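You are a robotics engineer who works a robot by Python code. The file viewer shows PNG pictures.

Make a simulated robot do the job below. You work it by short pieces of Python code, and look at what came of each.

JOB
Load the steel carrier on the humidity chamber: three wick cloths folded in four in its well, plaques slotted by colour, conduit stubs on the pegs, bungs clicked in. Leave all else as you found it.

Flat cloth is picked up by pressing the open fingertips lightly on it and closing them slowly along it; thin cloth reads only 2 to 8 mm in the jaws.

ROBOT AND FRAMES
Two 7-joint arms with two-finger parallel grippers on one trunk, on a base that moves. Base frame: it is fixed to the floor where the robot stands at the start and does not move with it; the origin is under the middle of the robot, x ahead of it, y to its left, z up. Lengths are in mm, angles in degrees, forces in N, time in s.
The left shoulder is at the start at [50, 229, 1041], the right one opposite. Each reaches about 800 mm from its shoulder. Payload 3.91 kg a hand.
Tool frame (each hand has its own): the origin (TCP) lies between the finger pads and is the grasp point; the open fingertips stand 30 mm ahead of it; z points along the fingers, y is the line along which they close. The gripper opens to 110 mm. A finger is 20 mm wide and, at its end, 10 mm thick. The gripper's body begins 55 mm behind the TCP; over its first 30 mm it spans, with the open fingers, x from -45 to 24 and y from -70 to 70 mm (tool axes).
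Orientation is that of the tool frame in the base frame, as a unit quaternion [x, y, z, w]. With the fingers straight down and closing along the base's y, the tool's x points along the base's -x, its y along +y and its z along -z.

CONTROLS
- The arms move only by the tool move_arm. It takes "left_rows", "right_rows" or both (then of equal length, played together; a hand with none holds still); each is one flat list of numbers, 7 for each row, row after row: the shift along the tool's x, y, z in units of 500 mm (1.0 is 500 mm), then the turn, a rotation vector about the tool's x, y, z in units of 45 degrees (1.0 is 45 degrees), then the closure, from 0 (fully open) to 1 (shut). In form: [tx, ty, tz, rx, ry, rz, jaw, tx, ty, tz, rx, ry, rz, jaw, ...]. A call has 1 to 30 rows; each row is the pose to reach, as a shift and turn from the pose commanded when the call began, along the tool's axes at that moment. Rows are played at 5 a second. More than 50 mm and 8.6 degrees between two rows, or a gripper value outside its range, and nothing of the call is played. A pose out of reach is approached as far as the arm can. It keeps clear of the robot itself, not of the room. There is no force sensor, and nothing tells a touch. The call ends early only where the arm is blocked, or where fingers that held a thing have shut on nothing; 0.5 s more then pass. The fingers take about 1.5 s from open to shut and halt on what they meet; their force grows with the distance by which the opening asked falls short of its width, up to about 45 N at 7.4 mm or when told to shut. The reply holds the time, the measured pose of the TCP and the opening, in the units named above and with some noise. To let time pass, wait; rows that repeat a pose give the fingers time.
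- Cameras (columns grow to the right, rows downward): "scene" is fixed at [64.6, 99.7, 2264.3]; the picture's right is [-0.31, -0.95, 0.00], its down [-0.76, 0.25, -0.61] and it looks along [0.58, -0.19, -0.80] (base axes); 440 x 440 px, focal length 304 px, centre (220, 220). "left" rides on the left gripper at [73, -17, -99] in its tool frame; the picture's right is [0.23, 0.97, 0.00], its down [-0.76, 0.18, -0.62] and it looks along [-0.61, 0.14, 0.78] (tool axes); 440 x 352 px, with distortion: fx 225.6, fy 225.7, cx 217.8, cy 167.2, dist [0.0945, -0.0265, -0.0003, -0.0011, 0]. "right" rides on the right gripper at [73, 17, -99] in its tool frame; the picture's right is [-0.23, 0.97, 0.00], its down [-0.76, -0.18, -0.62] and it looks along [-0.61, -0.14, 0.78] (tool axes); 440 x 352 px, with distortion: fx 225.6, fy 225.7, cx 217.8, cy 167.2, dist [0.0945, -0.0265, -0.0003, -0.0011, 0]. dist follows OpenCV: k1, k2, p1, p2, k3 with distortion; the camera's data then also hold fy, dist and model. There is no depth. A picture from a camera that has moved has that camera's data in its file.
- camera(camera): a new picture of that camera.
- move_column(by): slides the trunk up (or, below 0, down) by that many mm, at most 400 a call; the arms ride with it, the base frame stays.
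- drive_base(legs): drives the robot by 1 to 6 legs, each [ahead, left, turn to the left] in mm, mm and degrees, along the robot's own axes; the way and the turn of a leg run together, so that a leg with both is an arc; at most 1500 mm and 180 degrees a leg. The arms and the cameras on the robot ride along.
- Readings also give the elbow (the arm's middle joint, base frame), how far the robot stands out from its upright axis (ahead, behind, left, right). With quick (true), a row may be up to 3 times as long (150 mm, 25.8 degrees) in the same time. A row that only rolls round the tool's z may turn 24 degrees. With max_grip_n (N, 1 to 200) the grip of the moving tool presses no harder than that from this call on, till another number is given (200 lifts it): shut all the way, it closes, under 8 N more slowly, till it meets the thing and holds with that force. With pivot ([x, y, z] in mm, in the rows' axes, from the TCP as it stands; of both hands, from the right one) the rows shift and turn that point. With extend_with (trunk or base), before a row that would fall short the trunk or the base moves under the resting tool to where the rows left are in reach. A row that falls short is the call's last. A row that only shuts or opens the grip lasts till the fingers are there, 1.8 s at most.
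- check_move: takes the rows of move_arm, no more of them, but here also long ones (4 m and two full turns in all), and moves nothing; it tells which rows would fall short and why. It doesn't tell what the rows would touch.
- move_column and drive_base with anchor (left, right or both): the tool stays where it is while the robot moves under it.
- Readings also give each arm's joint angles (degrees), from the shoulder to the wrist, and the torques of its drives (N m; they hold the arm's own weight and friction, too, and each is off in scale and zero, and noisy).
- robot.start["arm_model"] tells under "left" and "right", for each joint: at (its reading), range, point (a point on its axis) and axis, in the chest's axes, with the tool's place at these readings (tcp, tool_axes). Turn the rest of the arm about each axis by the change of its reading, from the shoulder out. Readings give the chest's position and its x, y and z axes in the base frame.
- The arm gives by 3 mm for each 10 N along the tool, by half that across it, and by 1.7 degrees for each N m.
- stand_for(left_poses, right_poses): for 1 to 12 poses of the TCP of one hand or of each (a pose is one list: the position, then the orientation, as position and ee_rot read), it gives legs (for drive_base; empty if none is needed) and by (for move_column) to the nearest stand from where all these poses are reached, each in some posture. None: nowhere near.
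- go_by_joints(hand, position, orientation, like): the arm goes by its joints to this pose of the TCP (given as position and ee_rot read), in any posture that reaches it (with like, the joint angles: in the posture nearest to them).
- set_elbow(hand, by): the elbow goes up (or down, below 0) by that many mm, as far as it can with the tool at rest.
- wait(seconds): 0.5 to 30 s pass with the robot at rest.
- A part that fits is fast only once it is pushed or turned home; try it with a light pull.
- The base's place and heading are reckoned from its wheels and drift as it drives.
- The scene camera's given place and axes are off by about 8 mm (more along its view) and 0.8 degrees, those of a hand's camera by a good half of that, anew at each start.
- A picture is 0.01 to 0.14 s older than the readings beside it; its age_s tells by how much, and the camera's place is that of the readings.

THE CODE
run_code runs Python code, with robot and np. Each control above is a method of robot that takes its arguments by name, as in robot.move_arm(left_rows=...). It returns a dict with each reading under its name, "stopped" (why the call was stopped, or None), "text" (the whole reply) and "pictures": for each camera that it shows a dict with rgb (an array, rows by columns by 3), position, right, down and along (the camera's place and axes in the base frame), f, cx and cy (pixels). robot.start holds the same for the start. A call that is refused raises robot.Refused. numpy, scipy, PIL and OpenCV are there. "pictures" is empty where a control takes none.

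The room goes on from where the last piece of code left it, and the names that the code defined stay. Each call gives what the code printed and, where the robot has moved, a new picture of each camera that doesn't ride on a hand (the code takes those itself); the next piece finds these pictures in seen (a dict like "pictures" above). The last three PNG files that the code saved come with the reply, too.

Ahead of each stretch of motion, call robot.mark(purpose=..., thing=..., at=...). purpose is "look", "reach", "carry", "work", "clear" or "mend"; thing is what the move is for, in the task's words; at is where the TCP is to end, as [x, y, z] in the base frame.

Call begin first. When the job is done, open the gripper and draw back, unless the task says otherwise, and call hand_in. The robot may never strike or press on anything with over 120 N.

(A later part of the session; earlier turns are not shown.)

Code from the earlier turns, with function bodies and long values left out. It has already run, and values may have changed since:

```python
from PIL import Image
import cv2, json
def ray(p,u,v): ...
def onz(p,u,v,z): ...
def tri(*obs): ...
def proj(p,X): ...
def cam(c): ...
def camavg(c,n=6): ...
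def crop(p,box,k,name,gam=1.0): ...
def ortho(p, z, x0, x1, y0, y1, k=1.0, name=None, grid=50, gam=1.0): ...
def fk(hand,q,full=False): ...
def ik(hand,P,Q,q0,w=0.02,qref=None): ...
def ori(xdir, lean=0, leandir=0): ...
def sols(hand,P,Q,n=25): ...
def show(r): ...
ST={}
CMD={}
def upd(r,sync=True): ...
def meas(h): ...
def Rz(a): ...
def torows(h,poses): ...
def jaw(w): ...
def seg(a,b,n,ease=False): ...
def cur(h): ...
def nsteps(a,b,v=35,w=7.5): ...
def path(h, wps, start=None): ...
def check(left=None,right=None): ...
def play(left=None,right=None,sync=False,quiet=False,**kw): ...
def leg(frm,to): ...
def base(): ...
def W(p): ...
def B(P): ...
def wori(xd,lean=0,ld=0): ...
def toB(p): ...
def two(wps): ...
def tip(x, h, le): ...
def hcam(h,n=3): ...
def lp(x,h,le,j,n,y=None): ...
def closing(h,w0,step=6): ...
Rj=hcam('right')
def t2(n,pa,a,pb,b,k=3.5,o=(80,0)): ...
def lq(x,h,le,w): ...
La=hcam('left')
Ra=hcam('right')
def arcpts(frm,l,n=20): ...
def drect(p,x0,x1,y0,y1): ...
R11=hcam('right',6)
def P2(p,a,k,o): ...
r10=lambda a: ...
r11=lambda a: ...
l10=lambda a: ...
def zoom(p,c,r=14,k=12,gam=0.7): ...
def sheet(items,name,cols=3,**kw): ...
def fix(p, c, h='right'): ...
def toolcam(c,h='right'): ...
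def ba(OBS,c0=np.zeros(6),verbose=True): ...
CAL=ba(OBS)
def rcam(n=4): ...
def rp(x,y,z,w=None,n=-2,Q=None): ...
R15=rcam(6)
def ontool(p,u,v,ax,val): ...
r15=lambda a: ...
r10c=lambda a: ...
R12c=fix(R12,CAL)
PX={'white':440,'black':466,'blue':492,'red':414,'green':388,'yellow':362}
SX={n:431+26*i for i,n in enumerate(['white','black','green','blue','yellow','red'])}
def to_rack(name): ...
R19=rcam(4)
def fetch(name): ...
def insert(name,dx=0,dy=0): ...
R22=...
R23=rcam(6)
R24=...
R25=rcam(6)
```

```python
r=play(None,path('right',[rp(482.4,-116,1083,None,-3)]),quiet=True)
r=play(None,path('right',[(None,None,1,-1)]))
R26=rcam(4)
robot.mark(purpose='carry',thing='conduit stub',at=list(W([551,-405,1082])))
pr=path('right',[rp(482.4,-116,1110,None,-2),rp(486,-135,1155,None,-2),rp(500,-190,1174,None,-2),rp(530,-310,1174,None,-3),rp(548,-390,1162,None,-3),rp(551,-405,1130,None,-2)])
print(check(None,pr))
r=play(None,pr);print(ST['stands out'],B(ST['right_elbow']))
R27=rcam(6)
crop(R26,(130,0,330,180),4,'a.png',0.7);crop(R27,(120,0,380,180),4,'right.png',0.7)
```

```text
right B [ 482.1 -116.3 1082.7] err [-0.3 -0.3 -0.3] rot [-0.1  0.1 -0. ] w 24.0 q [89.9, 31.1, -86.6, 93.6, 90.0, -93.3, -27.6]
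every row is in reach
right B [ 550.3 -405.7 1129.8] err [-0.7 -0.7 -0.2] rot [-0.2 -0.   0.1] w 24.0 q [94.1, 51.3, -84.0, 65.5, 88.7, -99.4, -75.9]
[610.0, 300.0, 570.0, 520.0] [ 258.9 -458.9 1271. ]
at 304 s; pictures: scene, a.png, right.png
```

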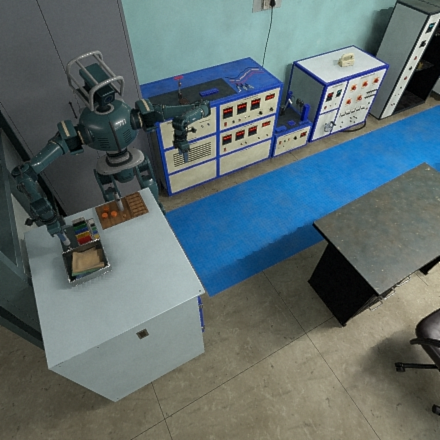

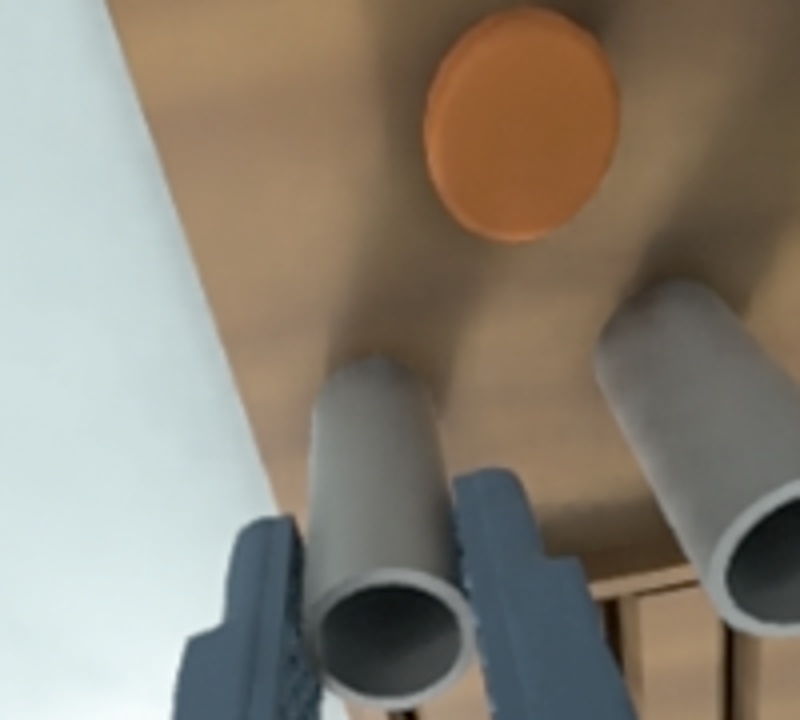

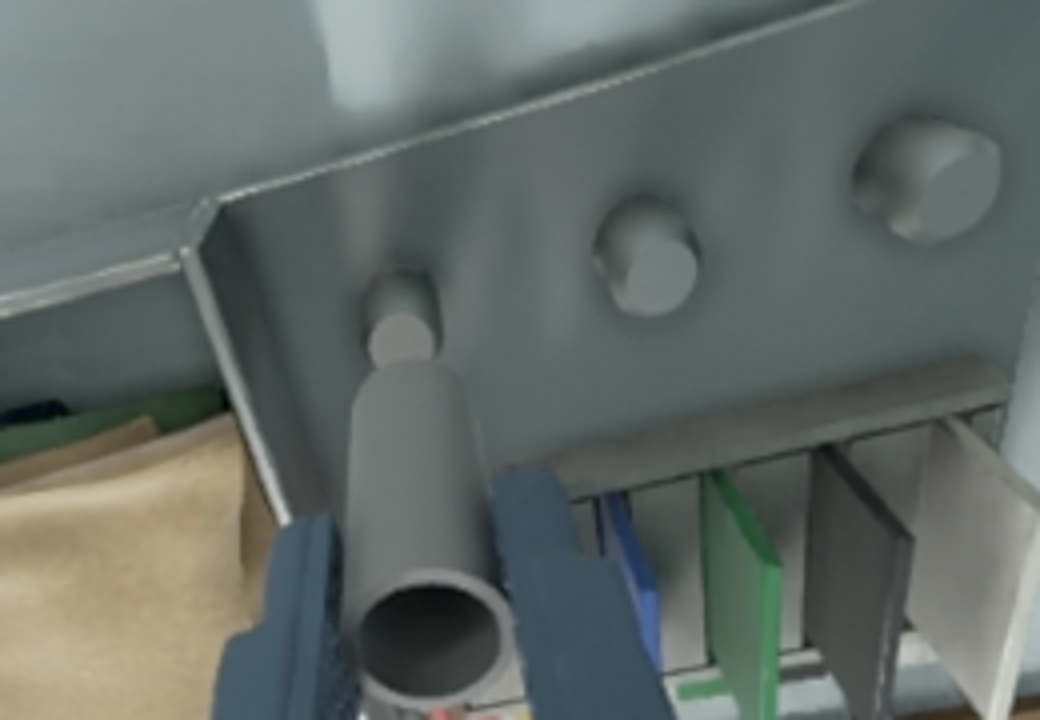

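```python
for z in (1020,1025,1030):
    print(z,[B(onz(R27,120+u/4,v/4,z)) for u,v in ((402,343),(659,280),(957,195))])
ortho(toB(R27),1025,410,590,-440,-370,6,'b.png',10,0.7)
def circ(p,c,r,Qm=np.eye(3),n=60):
    t=np.linspace(0,2*np.pi,n);return proj(p,np.array(c)+(Qm@np.stack([r*np.cos(t),r*np.sin(t),0*t])).T)
def overlay(p,box,k,curves,name,gam=0.7):
    crop(p,box,k,name,gam);q=np.array(Image.open(name))
    for uv,col in curves:
        for u,v in uv: cv2.circle(q,(int(round((u-box[0])*k)),int(round((v-box[1])*k))),1,col,-1)
    Image.fromarray(q).save(name)
print('top ring',ontool(R27,120+431/4,641/4,2,4.7))
P,Q=R27['P'],R27['Q']
overlay(R27,(180,50,280,185),8,[(circ(R27,P+Q@[0,0,4.7],12.5,Q),(255,0,0)),(circ(R27,P+Q@[0,0,79.7],12.5,Q),(255,0,0)),(circ(R27,W([551,-405,1025]),7),(255,255,0)),(circ(R27,W([551,-405,1000]),9.5),(0,255,0))],'a.png')
```

```text
1020 [array([ 552.7, -410. , 1020. ]), array([ 495.5, -409.1, 1020. ]), array([ 437.5, -409.7, 1020. ])]
1025 [array([ 552.3, -411.7, 1025. ]), array([ 496.5, -410.8, 1025. ]), array([ 439.9, -411.5, 1025. ])]
1030 [array([ 551.9, -413.5, 1030. ]), array([ 497.5, -412.6, 1030. ]), array([ 442.2, -413.2, 1030. ])]
top ring [-1.3  0.   4.7]
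at 304 s; pictures: b.png, a.png
```

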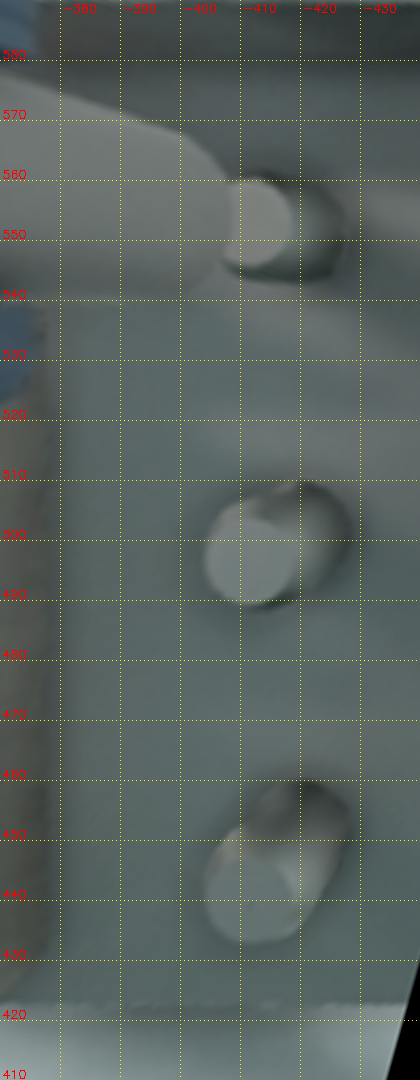

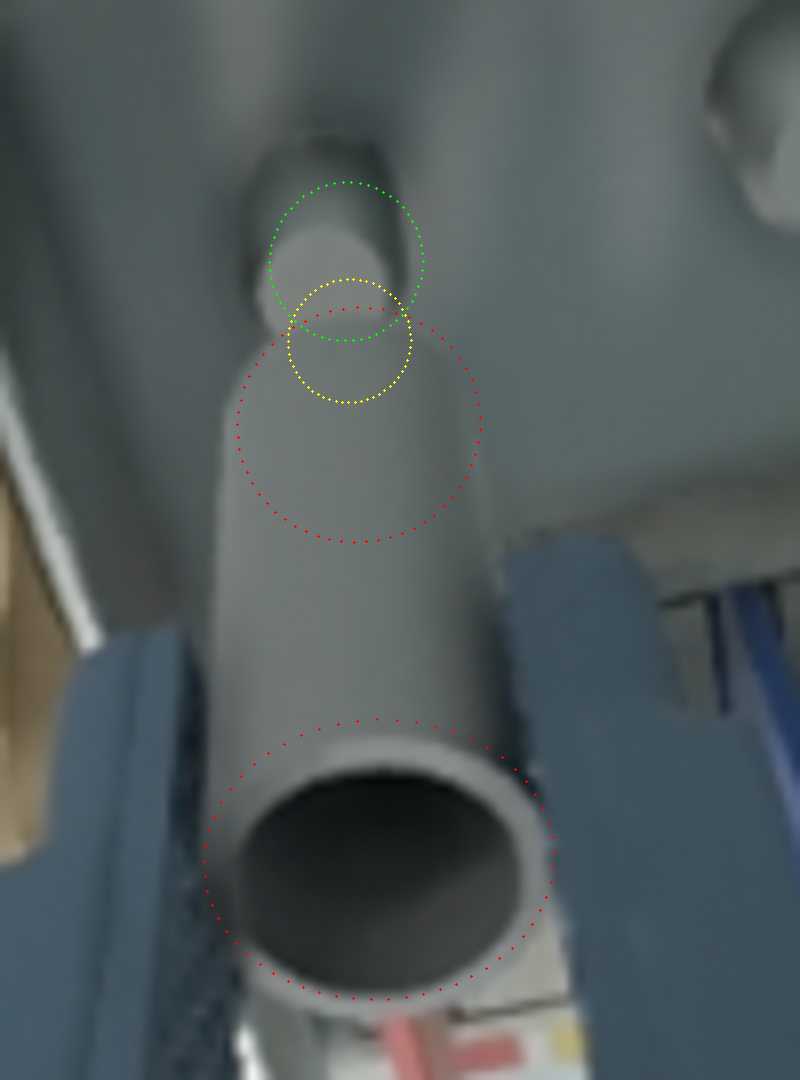

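```python
r=play(None,path('right',[rp(552,-412.6,1116,None,-1),rp(552,-412.6,1110,None,-2)]))
R28=rcam(6)
P,Q=R28['P'],R28['Q']
overlay(R28,(180,40,280,140),9,[(circ(R28,P+Q@[-1.3,-1,79.7],12.5,Q),(255,0,0)),(circ(R28,W([552.7,-412,1026]),7.5),(255,255,0)),(circ(R28,W([552.7,-412,1000]),9.3),(0,255,0))],'a.png')
crop(R28,(120,0,380,180),4,'right.png',0.7)
```

```text
right B [ 552.2 -413.2 1109.5] err [ 0.2 -0.6 -0.5] rot [-0.2 -0.   0.1] w 24.0 q [91.9, 51.8, -84.1, 64.7, 88.1, -97.1, -77.1]
at 305 s; pictures: scene, a.png, right.png
```

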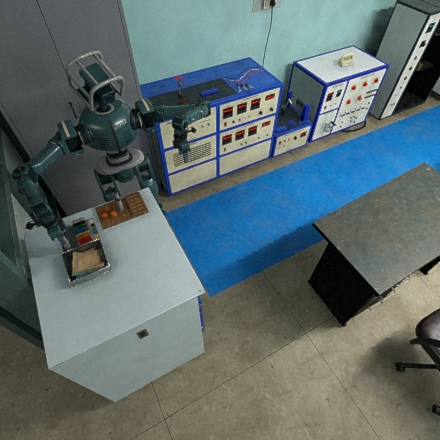

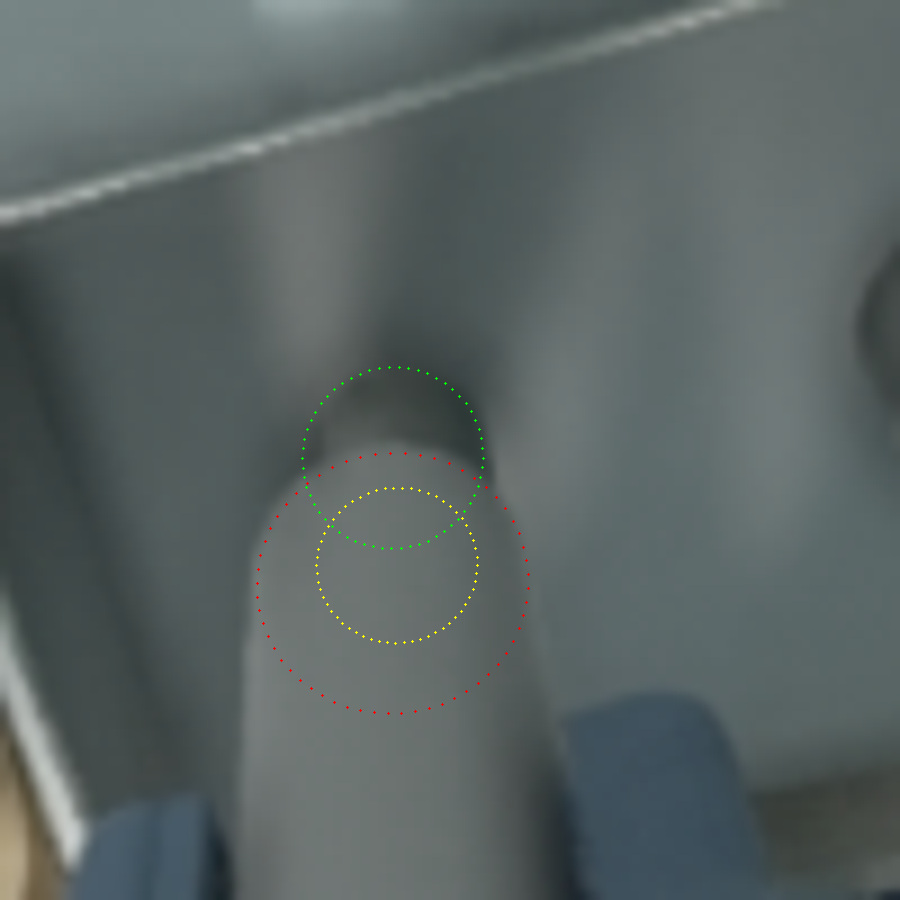

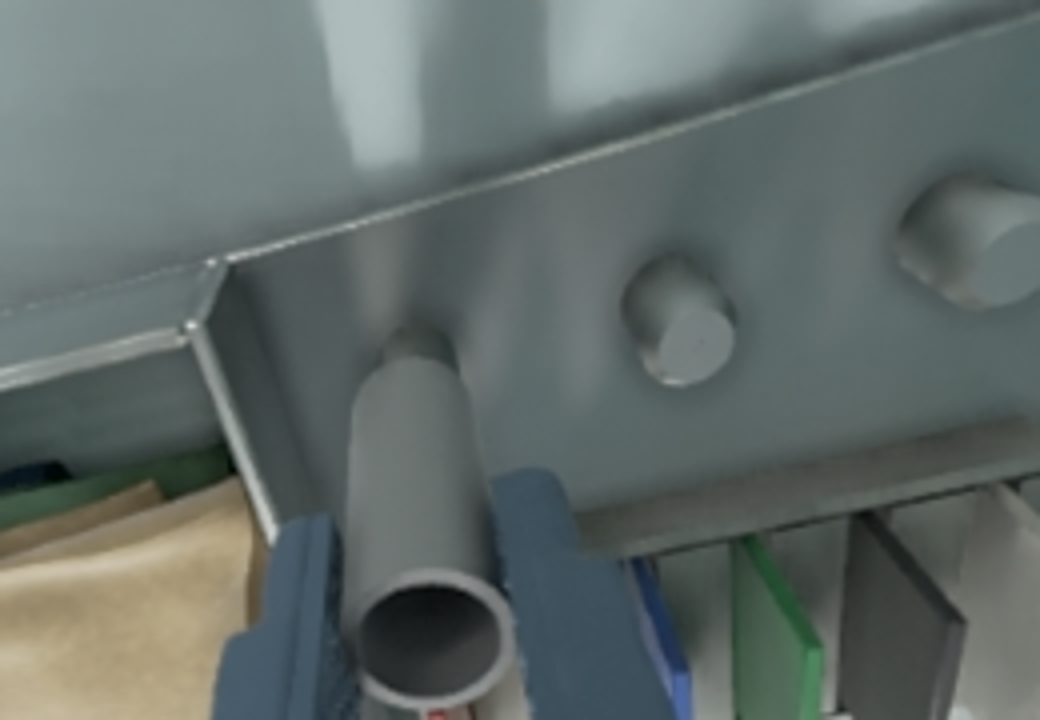

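```python
def lag(): return meas('right')[0][2]-CMD['right'][0][2]
px,py=551.6,-412.2
r=play(None,path('right',[rp(px,py,1098,None,-3)]));print(ST['right_joint torques'])
if lag()<1.5:
    r=play(None,path('right',[rp(px,py,1084,None,-3)]));print(ST['right_joint torques'])
if lag()<1.5:
    r=play(None,path('right',[rp(px,py,1077,None,-2)]));print(ST['right_joint torques'])
R29=rcam(4)
crop(R29,(120,0,380,180),4,'right.png',0.7)
```

```text
right B [ 551.8 -412.9 1097.5] err [ 0.2 -0.7 -0.5] rot [-0.2 -0.   0.1] w 24.0 q [90.6, 52.0, -84.1, 65.2, 87.9, -95.9, -77.0]
[12.43, 1.01, 5.48, 0.03, -0.06, -0.13, 0.11]
right B [ 551.6 -412.8 1083.5] err [ 0.  -0.6 -0.5] rot [-0.2 -0.1  0.1] w 24.0 q [88.9, 52.2, -84.1, 65.5, 87.6, -94.3, -76.9]
[12.25, 1.08, 5.06, 0.4, -0.08, -0.11, 0.13]
right B [ 551.5 -412.4 1080.6] err [-0.1 -0.2  3.6] rot [-0.2  0.1 -0. ] w 24.0 q [88.5, 52.2, -84.1, 65.5, 87.4, -93.7, -76.9]
[9.14, -0.33, 3.97, 0.0, 0.06, -0.08, 0.11]
at 307 s; pictures: scene, right.png
```

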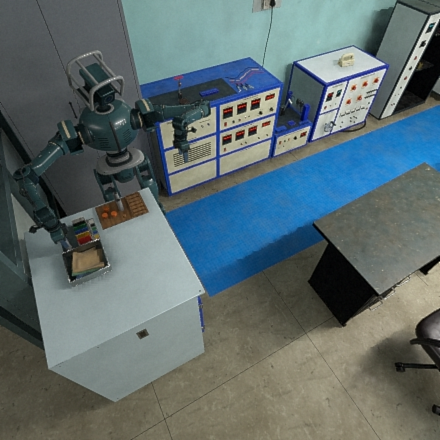

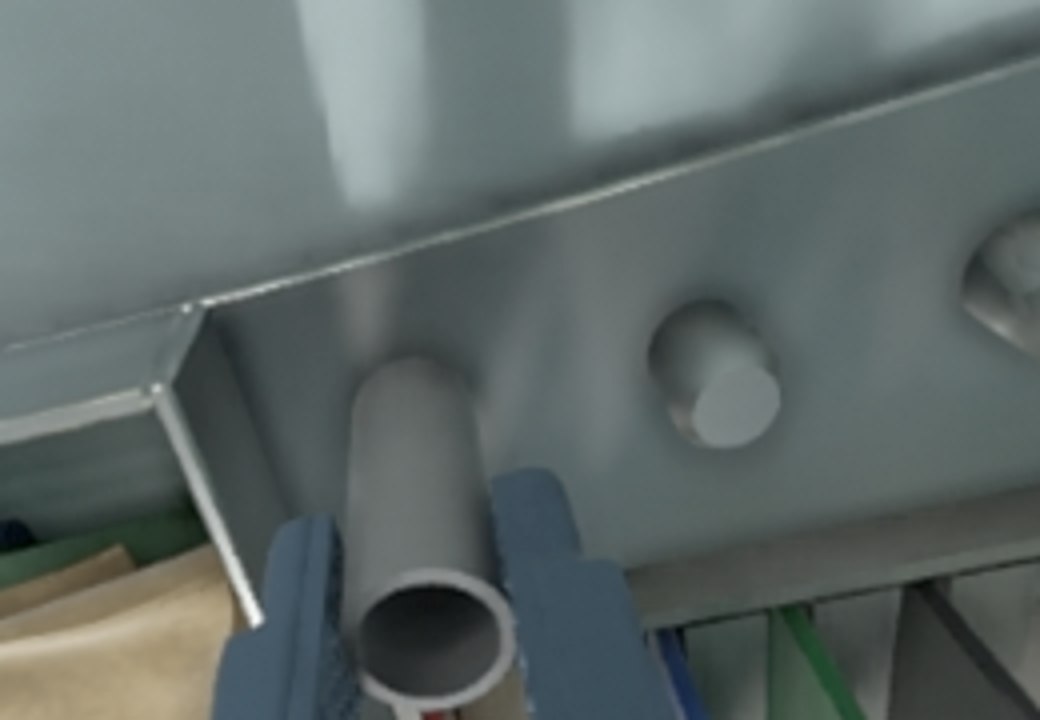

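```python
def leave_to(x1,y1,z1,w,thing,w0=36,zs=1081,top=1132,Q=None):
    x0,y0,z0=B(CMD['right'][0])
    robot.mark(purpose='clear',thing=thing,at=list(W([x0,y0,zs+35])))
    play(None,path('right',[rp(x0,y0,zs,w0,-1),rp(x0,y0,zs,w0,-1),rp(x0,y0,zs+35,None,-2)]),quiet=True)
    robot.mark(purpose='reach',thing=thing,at=list(W([x1,y1,z1])))
    f=lambda t:(x0+(x1-x0)*t,y0+(y1-y0)*t)
    return play(None,path('right',[rp(*f(.08),top,w,-1),rp(*f(.5),top+8,None,-4),rp(*f(.93),top,None,-4),rp(x1,y1,z1,None,-2 if top-z1<60 else -3)]))
leave_to(427.2,-116.2,1120,38,'conduit stub')
R30=rcam(4)
crop(R30,(100,0,360,200),4,'right.png',0.7)
ortho(toB(R30),1078,350,460,-150,-80,7,'b.png',10,0.7);
```

```text
right B [ 426.9 -115.4 1120.2] err [-0.3  0.8  0.2] rot [ 0.1  0.2 -0. ] w 38.9 q [93.7, 35.2, -84.3, 106.4, 95.0, -96.8, -18.3]
at 311 s; pictures: scene, right.png, b.png
```

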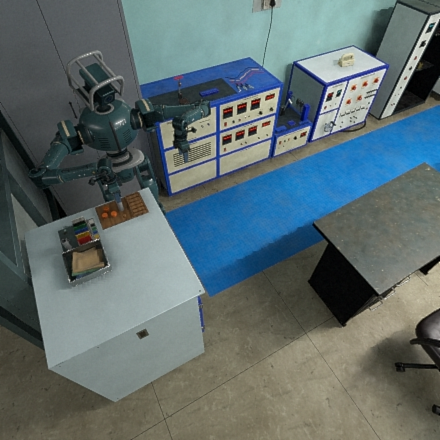

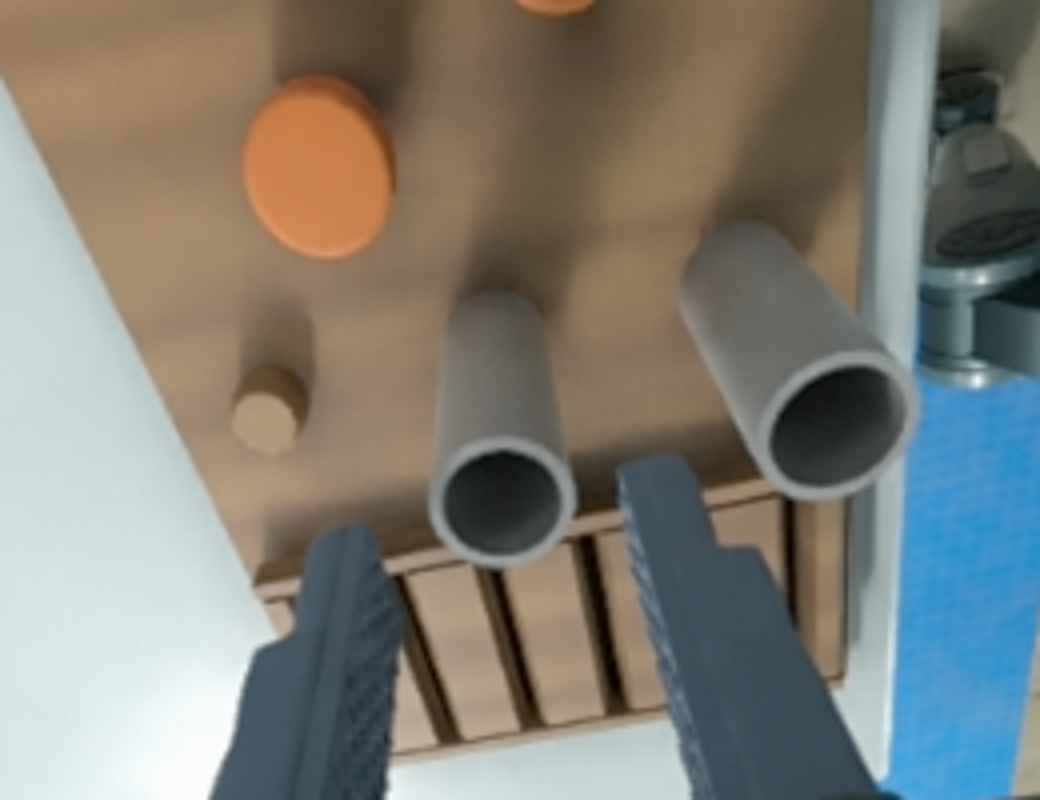

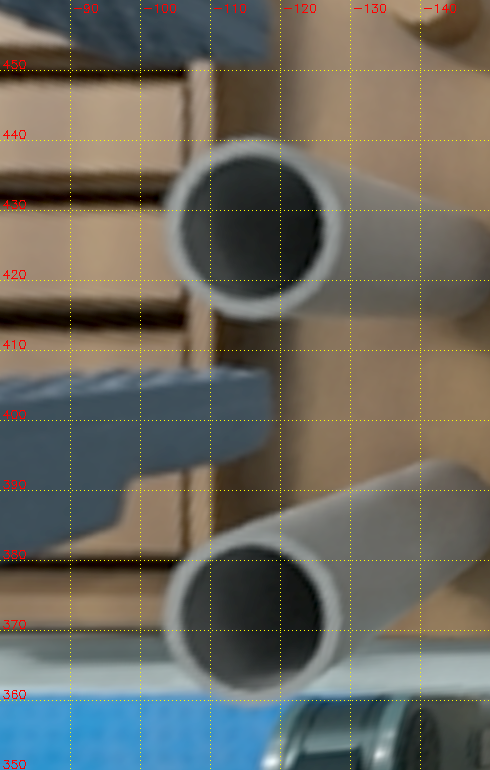

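```python
def fetch_stub(x0,x1,y1=-412.2):
    play(None,path('right',[rp(x0,-116,1083,None,-3)]),quiet=True)
    play(None,path('right',[(None,None,1,-1)]))
    if not 22<ST['right_gripper_width']<26: print('bad grip');return
    robot.mark(purpose='carry',thing='conduit stub',at=list(W([x1,y1,1081])))
    f=lambda t:x0+(x1-x0)*t
    pr=path('right',[rp(x0,-116,1110,None,-2),rp(f(.05),-135,1155,None,-2),rp(f(.26),-190,1174,None,-2),rp(f(.7),-310,1174,None,-3),rp(f(.96),-395,1162,None,-3),rp(x1,y1,1130,None,-2),rp(x1,y1,1110,None,-2)])
    play(None,pr);print(ST['stands out'],B(ST['right_elbow']))
def look_stub(xp):
    p=rcam(6);P,Q=p['P'],p['Q']
    overlay(p,(180,40,280,185),6.5,[(circ(p,P+Q@[-1.3,0,4.7],12.5,Q),(255,0,0)),(circ(p,P+Q@[-0.5,-1,79.7],12.5,Q),(255,0,0)),(circ(p,W([xp,-412,1000]),9.3),(0,255,0))],'a.png')
    return p
print([B(onz(R29,120+737/4,405/4,z)) for z in (1024,1026,1028)],[B(onz(R28,120+697/4,345/4,z)) for z in (1024,1026,1028)])
fetch_stub(427.4,496.0)
R31=look_stub(497)
crop(R31,(120,0,380,180),4,'right.png',0.7)
```

```text
[array([ 495.1, -410.4, 1024. ]), array([ 495.7, -411.4, 1026. ]), array([ 496.2, -412.4, 1028. ])] [array([ 495.2, -410.7, 1024. ]), array([ 495.7, -411.5, 1026. ]), array([ 496.1, -412.4, 1028. ])]
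right B [ 426.8 -116.  1083. ] err [-0.6 -0.   0. ] rot [ 0.1  0.1 -0. ] w 24.0 q [89.8, 35.6, -86.3, 107.3, 90.8, -93.5, -18.4]
right B [ 495.7 -413.1 1108.8] err [-0.3 -0.9 -1.2] rot [-0.1 -0.2 -0. ] w 23.5 q [91.1, 62.7, -83.2, 82.5, 89.7, -97.8, -70.2]
[550.0, 300.0, 570.0, 560.0] [ 209.9 -496.1 1259. ]
at 316 s; pictures: scene, a.png, right.png
```

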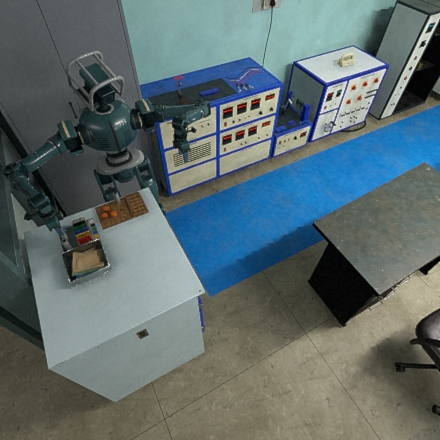

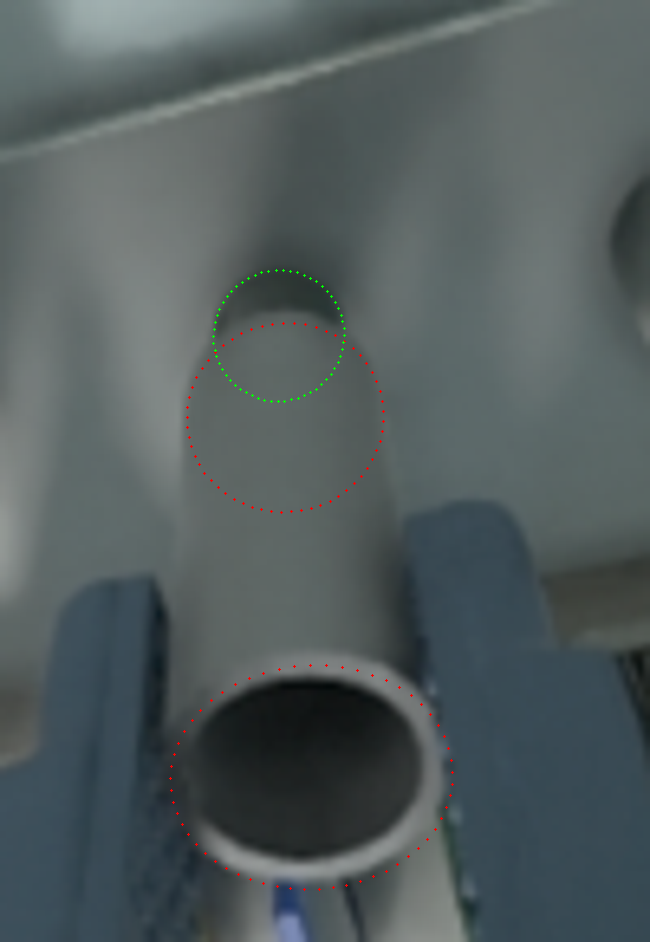

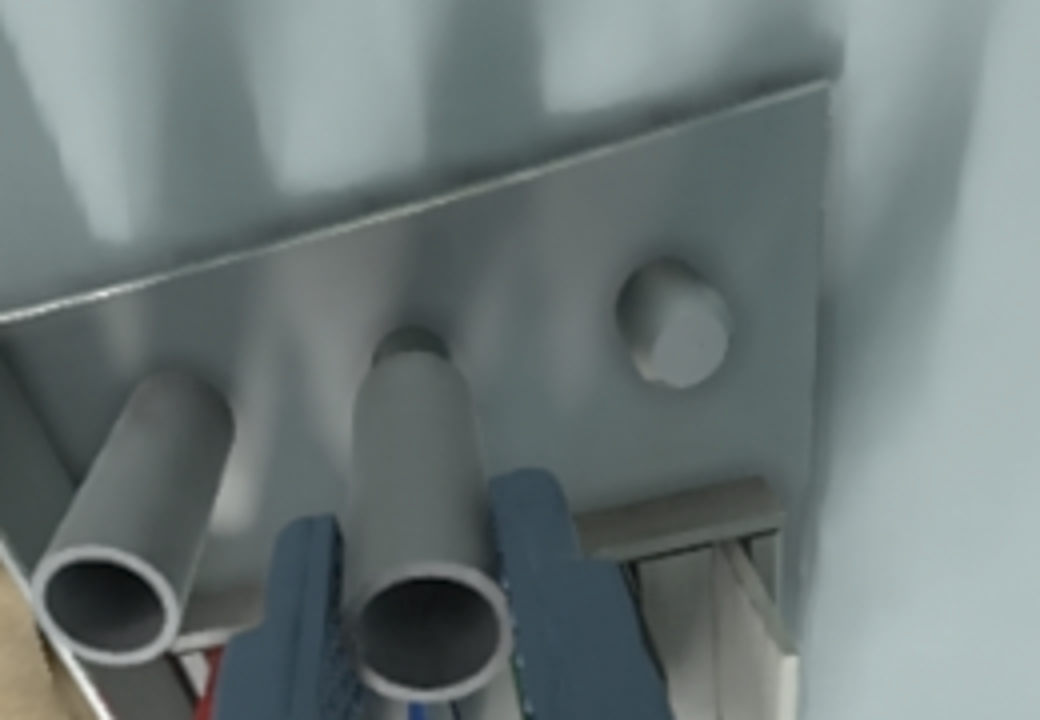

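```python
def seat_stub(px,py):
    play(None,path('right',[rp(px,py,1108,None,-1),rp(px,py,1097,None,-2)]))
    if lag()>1.5: print('caught');return False
    play(None,path('right',[rp(px,py,1085,None,-2),rp(px,py,1078.5,None,-1)]))
    return meas('right')[0][2]<1082.5
if seat_stub(496.1,-410.7):
    R32=rcam(4);crop(R32,(120,0,380,180),4,'a.png',0.7)
    print([B(onz(R31,120+691/4,349/4,z)) for z in (1024,1026,1028)])
    leave_to(372.3,-116.2,1120,38,'conduit stub')
    R33=rcam(4)
    crop(R33,(100,0,360,200),4,'right.png',0.7)
    ortho(toB(R33),1078,340,410,-150,-80,7,'b.png',10,0.7);
```

```text
right B [ 495.9 -410.8 1096.2] err [-0.2 -0.1 -0.8] rot [-0.3 -0.2 -0. ] w 23.5 q [89.6, 62.8, -83.4, 83.0, 89.4, -96.2, -69.8]
right B [ 495.7 -410.8 1081.7] err [-0.4 -0.1  3.2] rot [-0.2 -0.  -0. ] w 23.5 q [87.8, 62.9, -83.7, 83.2, 88.7, -94.2, -69.8]
[array([ 440.1, -410.6, 1024. ]), array([ 440.6, -411.5, 1026. ]), array([ 441. , -412.4, 1028. ])]
right B [ 371.7 -116.5 1120.2] err [-0.6 -0.3  0.2] rot [-0.3 -0.  -0. ] w 36.4 q [93.0, 38.7, -83.0, 118.8, 96.4, -96.4, -9.3]
at 322 s; pictures: scene, a.png, right.png, b.png
```

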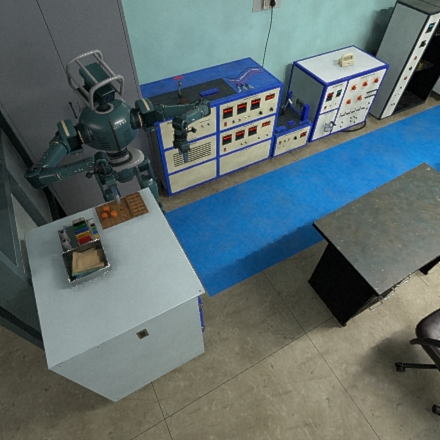

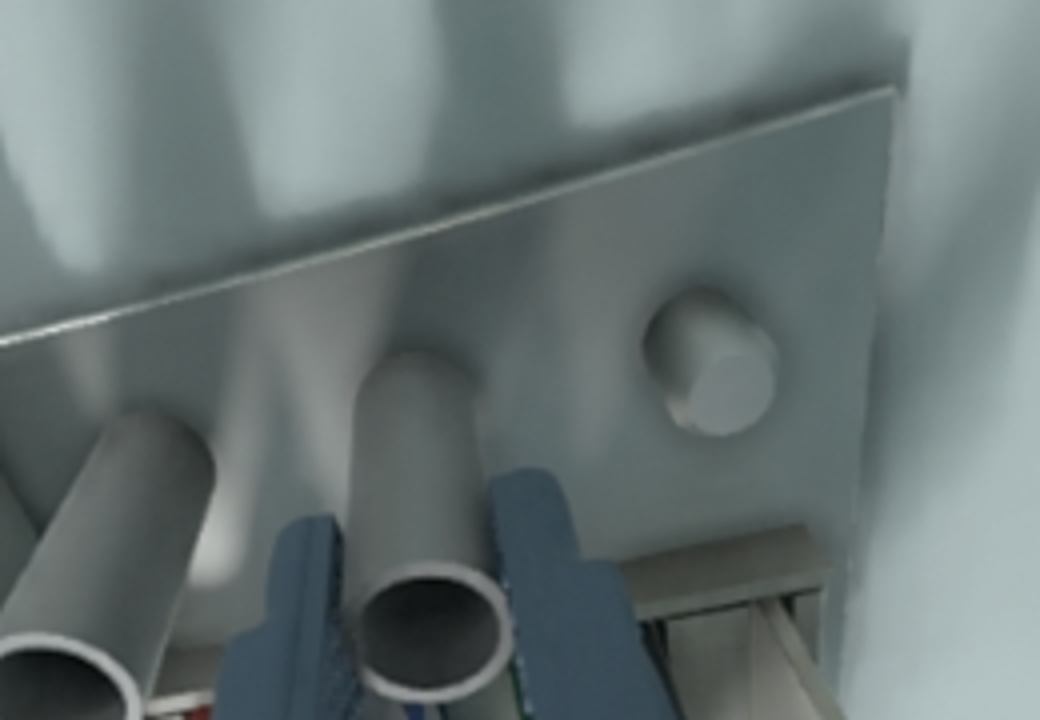

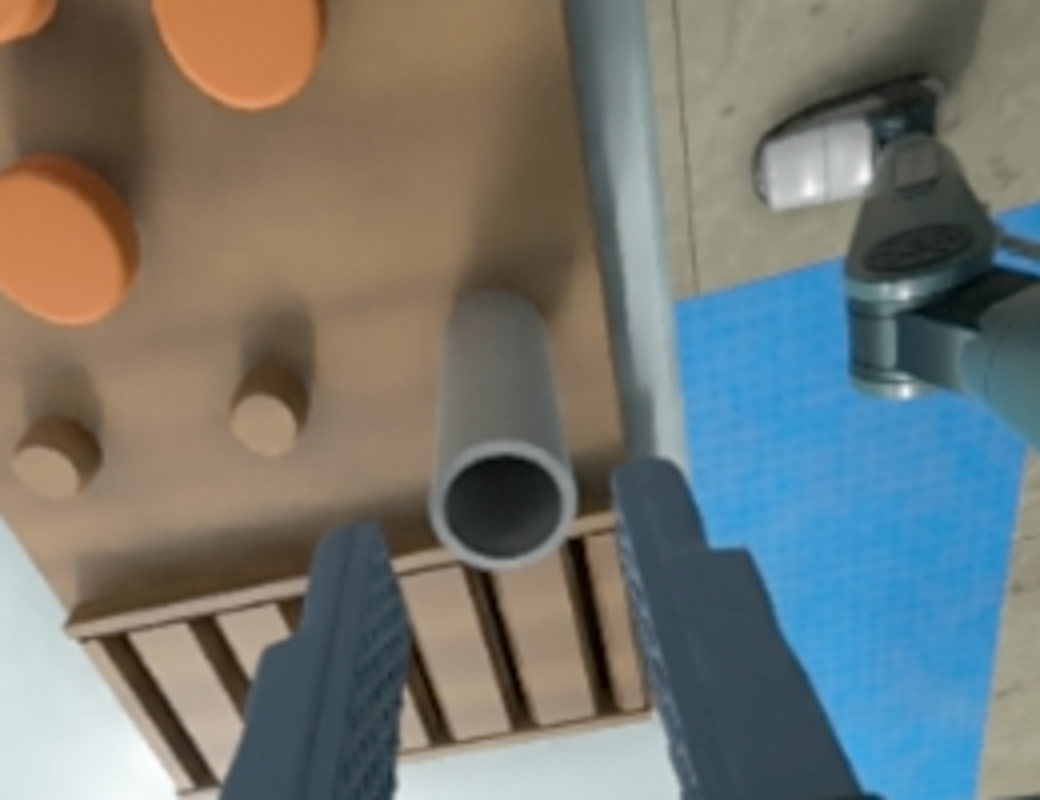

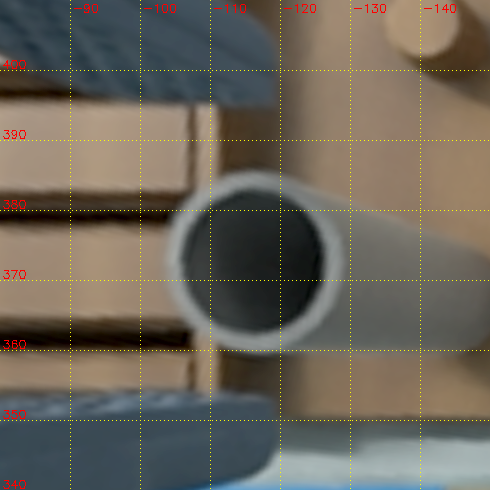

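```python
q,e=ik('right',np.array([441,-411,1110-1264.]),ori(-90),[91.1,62.7,-83.2,82.5,89.7,-97.8,-70.2]);print(q,fk('right',q,True)[2][3])
fetch_stub(372.5,441.0,-411.2)
R34=look_stub(441.8)
crop(R34,(120,0,380,180),4,'right.png',0.7)
```

```text
[ 89.9  72.5 -83.4  97.4  90.8 -96.5 -65.1] [ 162.4 -518.5    2. ]
right B [ 372.1 -116.1 1083.3] err [-0.4 -0.1  0.3] rot [-0.1 -0.1 -0. ] w 24.0 q [89.0, 38.9, -85.7, 119.5, 91.2, -93.5, -9.4]
right B [ 440.7 -411.9 1109.2] err [-0.3 -0.7 -0.8] rot [-0.4 -0.1 -0. ] w 24.0 q [89.2, 72.4, -80.9, 97.1, 91.1, -98.2, -65.3]
[500.0, 300.0, 570.0, 580.0] [ 162.8 -518.7 1256. ]
at 327 s; pictures: scene, a.png, right.png
```

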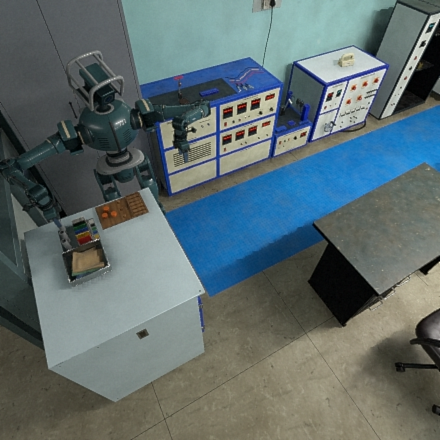

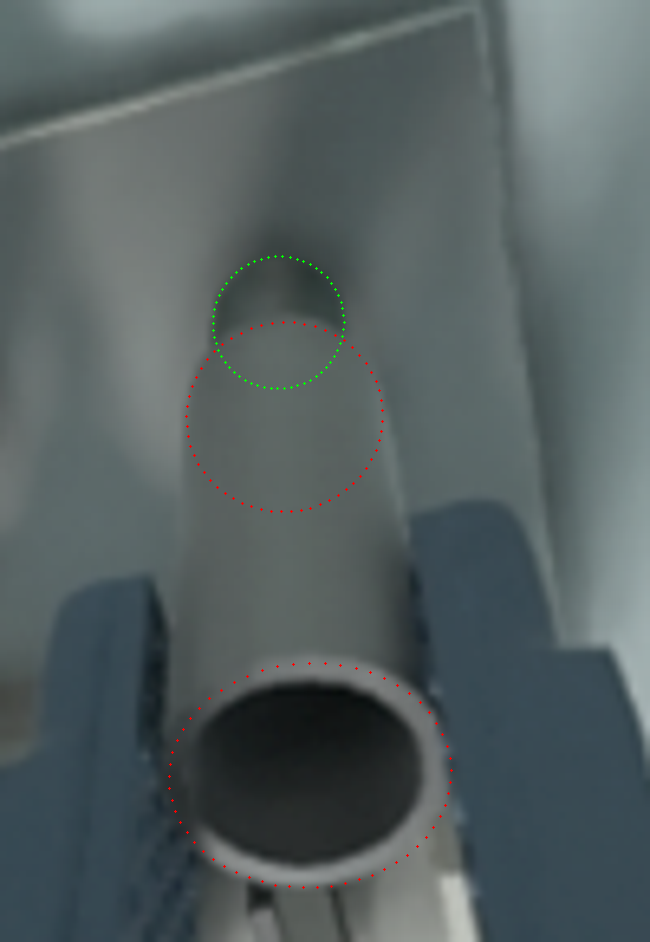

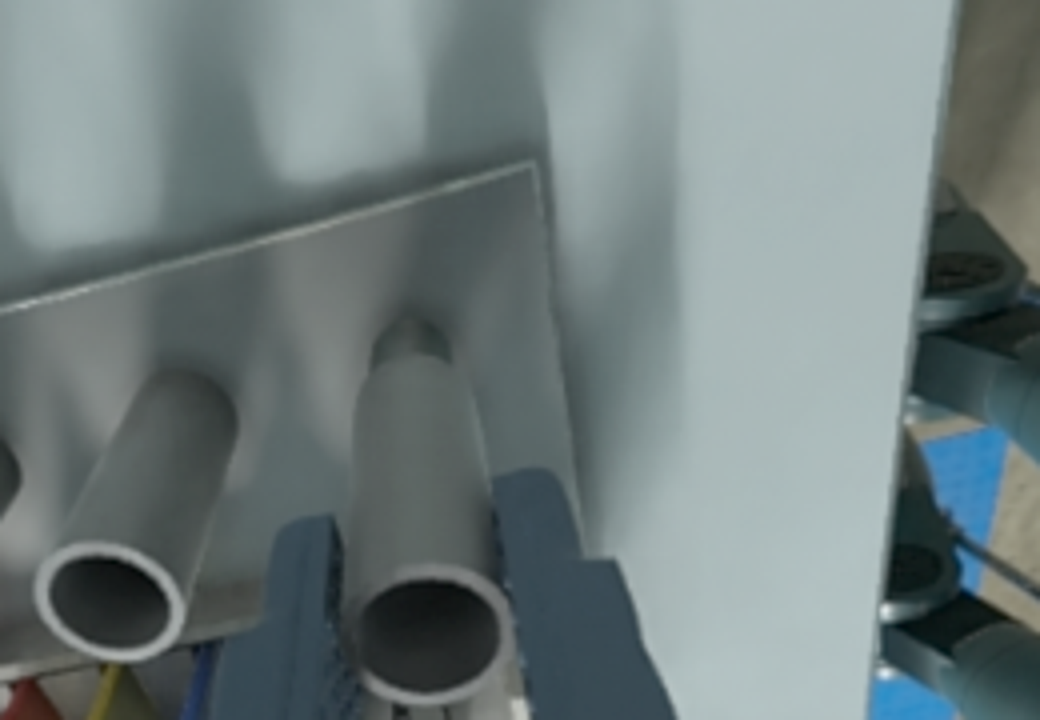

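```python
if seat_stub(441.0,-411.2):
    R35=rcam(4)
    leave_to(451,-163.1,1078,36,'bung',top=1128)
    R36=rcam(6)
    crop(R36,(100,0,360,200),4,'right.png',0.7)
sheet([(Ra,(80,157)),(Rj,(82,160)),(La,(415,85))],'a.png',r=22,k=9)
ortho(toB(R36),1026.5,380,490,-230,-130,8,'b.png',10,0.7);
```

```text
right B [ 441.  -411.8 1096.5] err [-0.  -0.6 -0.5] rot [-0.2 -0.1 -0. ] w 24.0 q [87.7, 72.6, -81.4, 97.3, 90.4, -96.3, -65.3]
right B [ 440.7 -411.6 1080.9] err [-0.3 -0.4  2.4] rot [-0.2 -0.1 -0. ] w 24.0 q [85.7, 72.7, -81.9, 97.5, 89.6, -94.0, -65.3]
right B [ 450.9 -162.5 1078.1] err [-0.1  0.6  0.1] rot [ 0.1  0.3 -0. ] w 35.9 q [89.3, 41.4, -86.1, 104.3, 90.2, -93.5, -27.2]
at 333 s; pictures: scene, right.png, a.png, b.png
```

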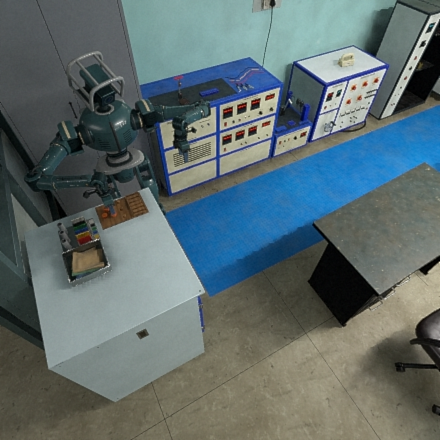

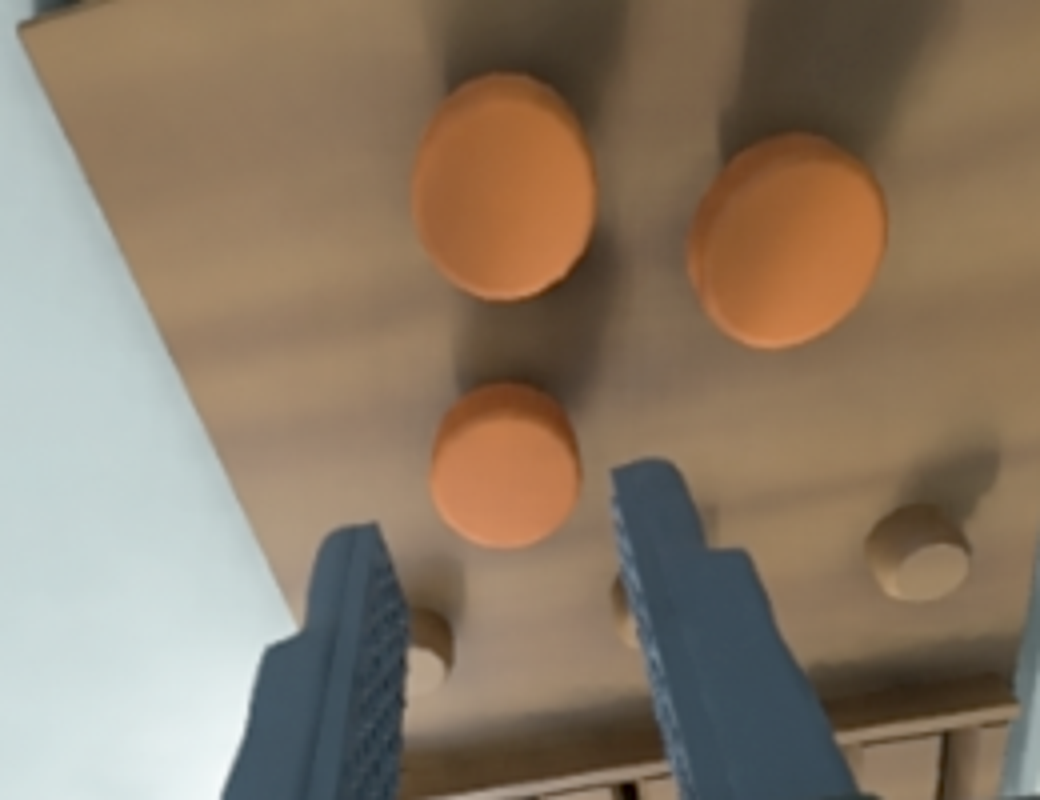

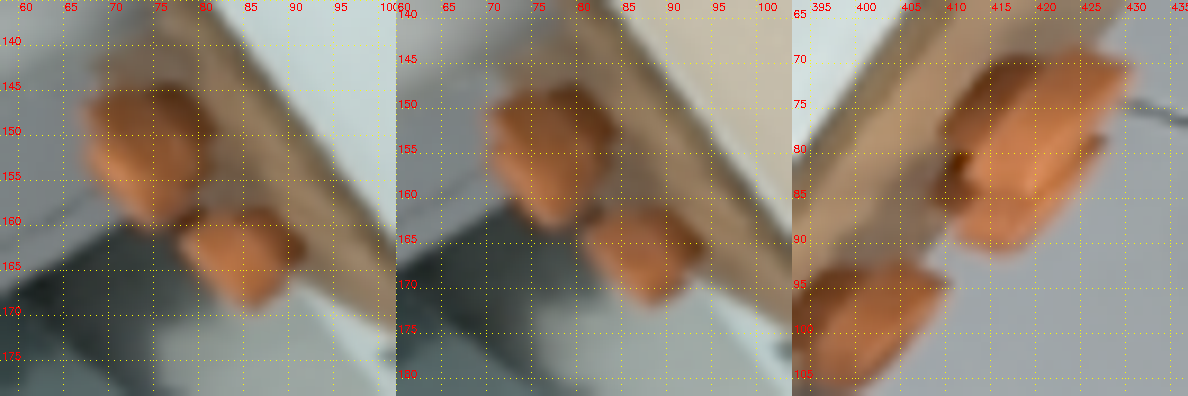

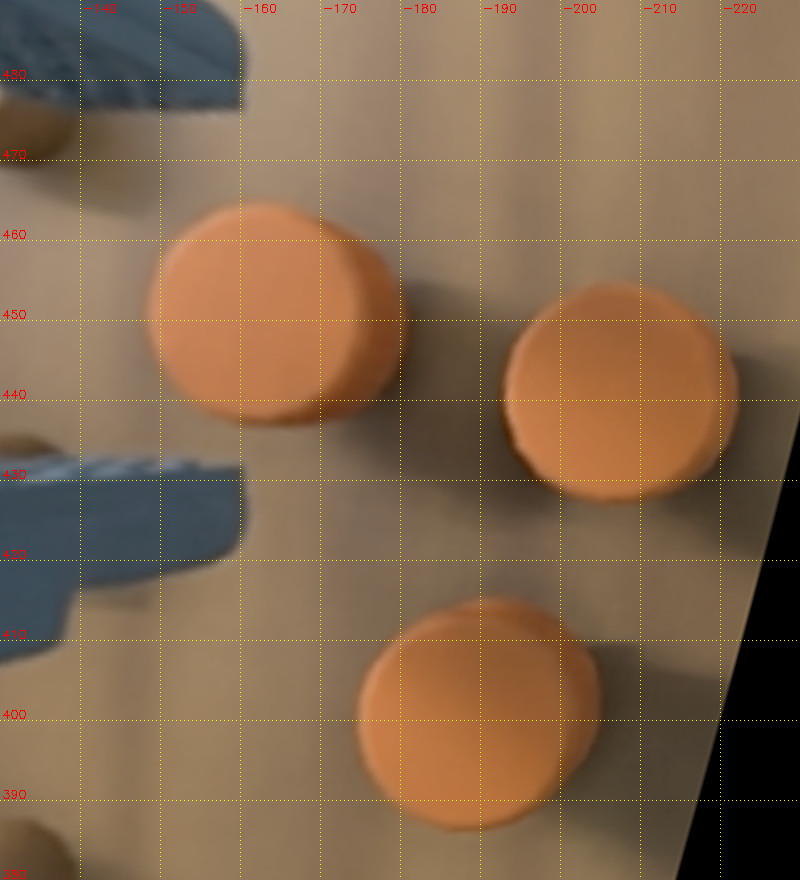

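```python
for nm,p in (('R26',R26),('R30',R30),('R33',R33),('R24',R24)):
    ortho(toB(p),1026.5,380,480,-230,-140,3,nm+'.png',10,0.7)
Image.fromarray(np.hstack([np.array(Image.open(n+'.png')) for n in ('R26','R30','R33','R24')])).save('b.png')
robot.mark(purpose='reach',thing='bung',at=list(W([450.8,-162.3,1046.5])))
r=play(None,path('right',[rp(450.8,-162.3,1046.5,None,-3)]))
R37=rcam(4)
r=play(None,path('right',[(None,None,1,-1)]))
R38=rcam(4)
crop(R37,(160,60,300,200),5,'a.png',0.7);crop(R38,(160,60,300,200),5,'right.png',0.7)
Image.fromarray(np.hstack([np.array(Image.open(n+'.png')) for n in ('R26','R30','R33','R24')])).save('b.png')
```

```text
right B [ 450.4 -162.3 1046.6] err [-0.4 -0.   0.1] rot [-0.   0.2 -0. ] w 35.9 q [85.9, 41.5, -87.5, 104.3, 86.8, -90.5, -27.3]
right B [ 450.3 -162.3 1046.4] err [-0.5 -0.  -0.1] rot [-0.   0.2 -0. ] w 25.8 q [85.9, 41.5, -87.5, 104.4, 86.8, -90.5, -27.3]
at 335 s; pictures: scene, a.png, right.png, b.png
```

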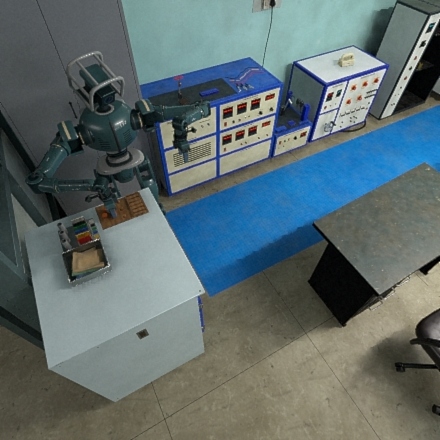

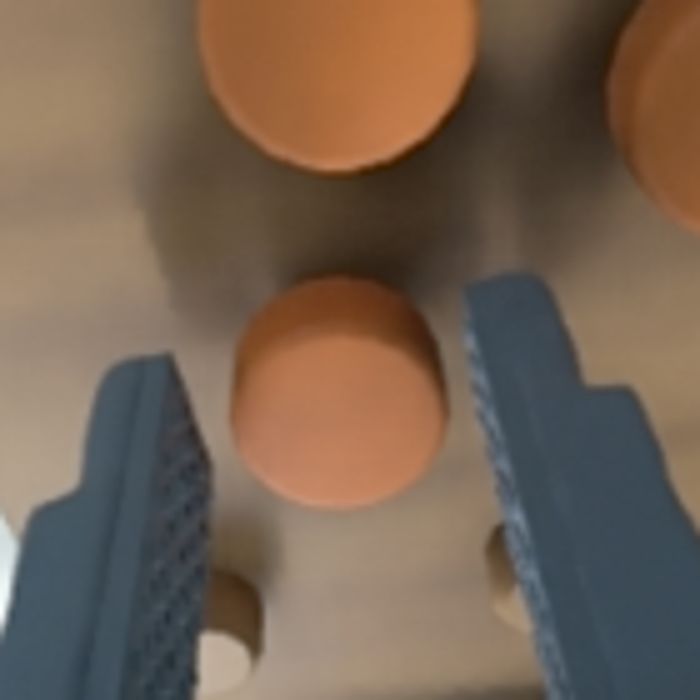

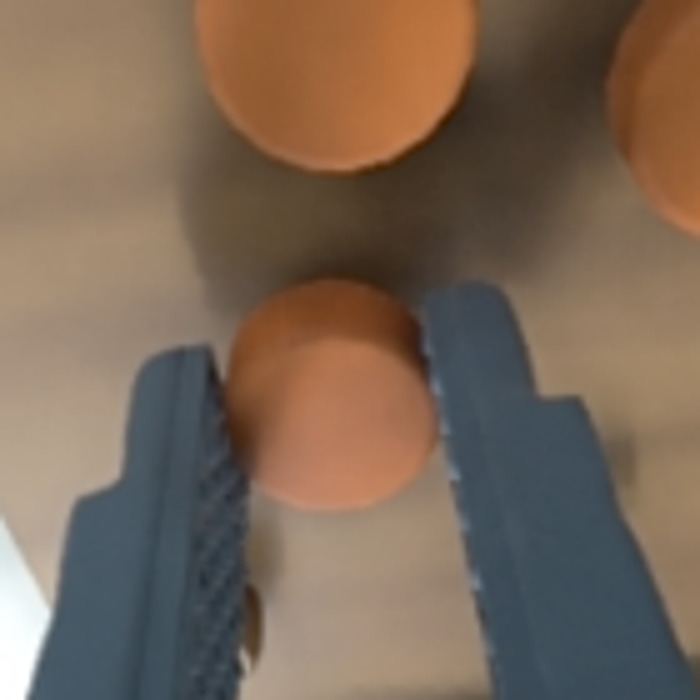

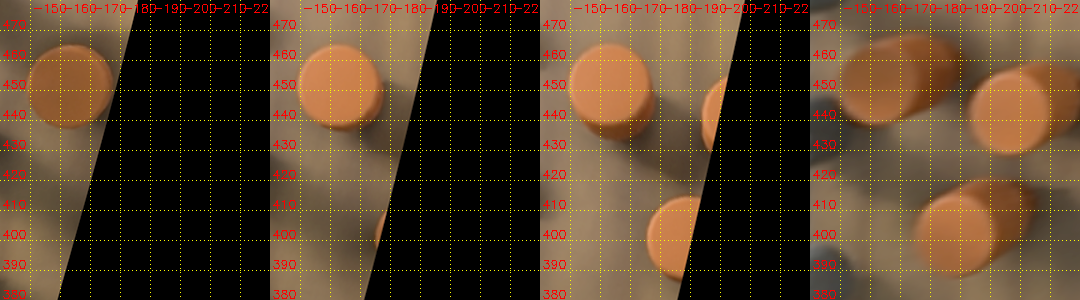

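```python
def carry_bung(x1,y1=-411.8,z1=1140):
    x0,y0,z0=B(CMD['right'][0]);f=lambda t:(x0+(x1-x0)*t,y0+(y1-y0)*t)
    robot.mark(purpose='carry',thing='bung',at=list(W([x1,y1,1108])))
    pr=path('right',[rp(x0,y0,1075,None,-2),rp(*f(.12),1120,None,-2,None),rp(*f(.4),1142,None,-2,None),rp(*f(.9),1146,None,-4,wori(-90)),rp(x1,y1,z1,None,-2)])
    return play(None,pr)
carry_bung(552)
R39=rcam(6)
P,Q=R39['P'],R39['Q']
overlay(R39,(180,60,280,175),8,[(circ(R39,P+Q@[0,0,20],13.5,Q),(0,255,0)),(circ(R39,P+Q@[0,0,32],13.5,Q),(0,255,255)),(circ(R39,W([552,-412,1076]),12.5),(255,0,0))],'a.png')
crop(R39,(120,0,380,200),4,'right.png',0.7)
```

```text
right B [ 551.9 -412.7 1139.3] err [-0.1 -0.9 -0.7] rot [-0.3  0.1 -0. ] w 25.8 q [94.6, 51.0, -82.8, 63.6, 88.0, -100.8, -77.5]
at 338 s; pictures: scene, a.png, right.png
```

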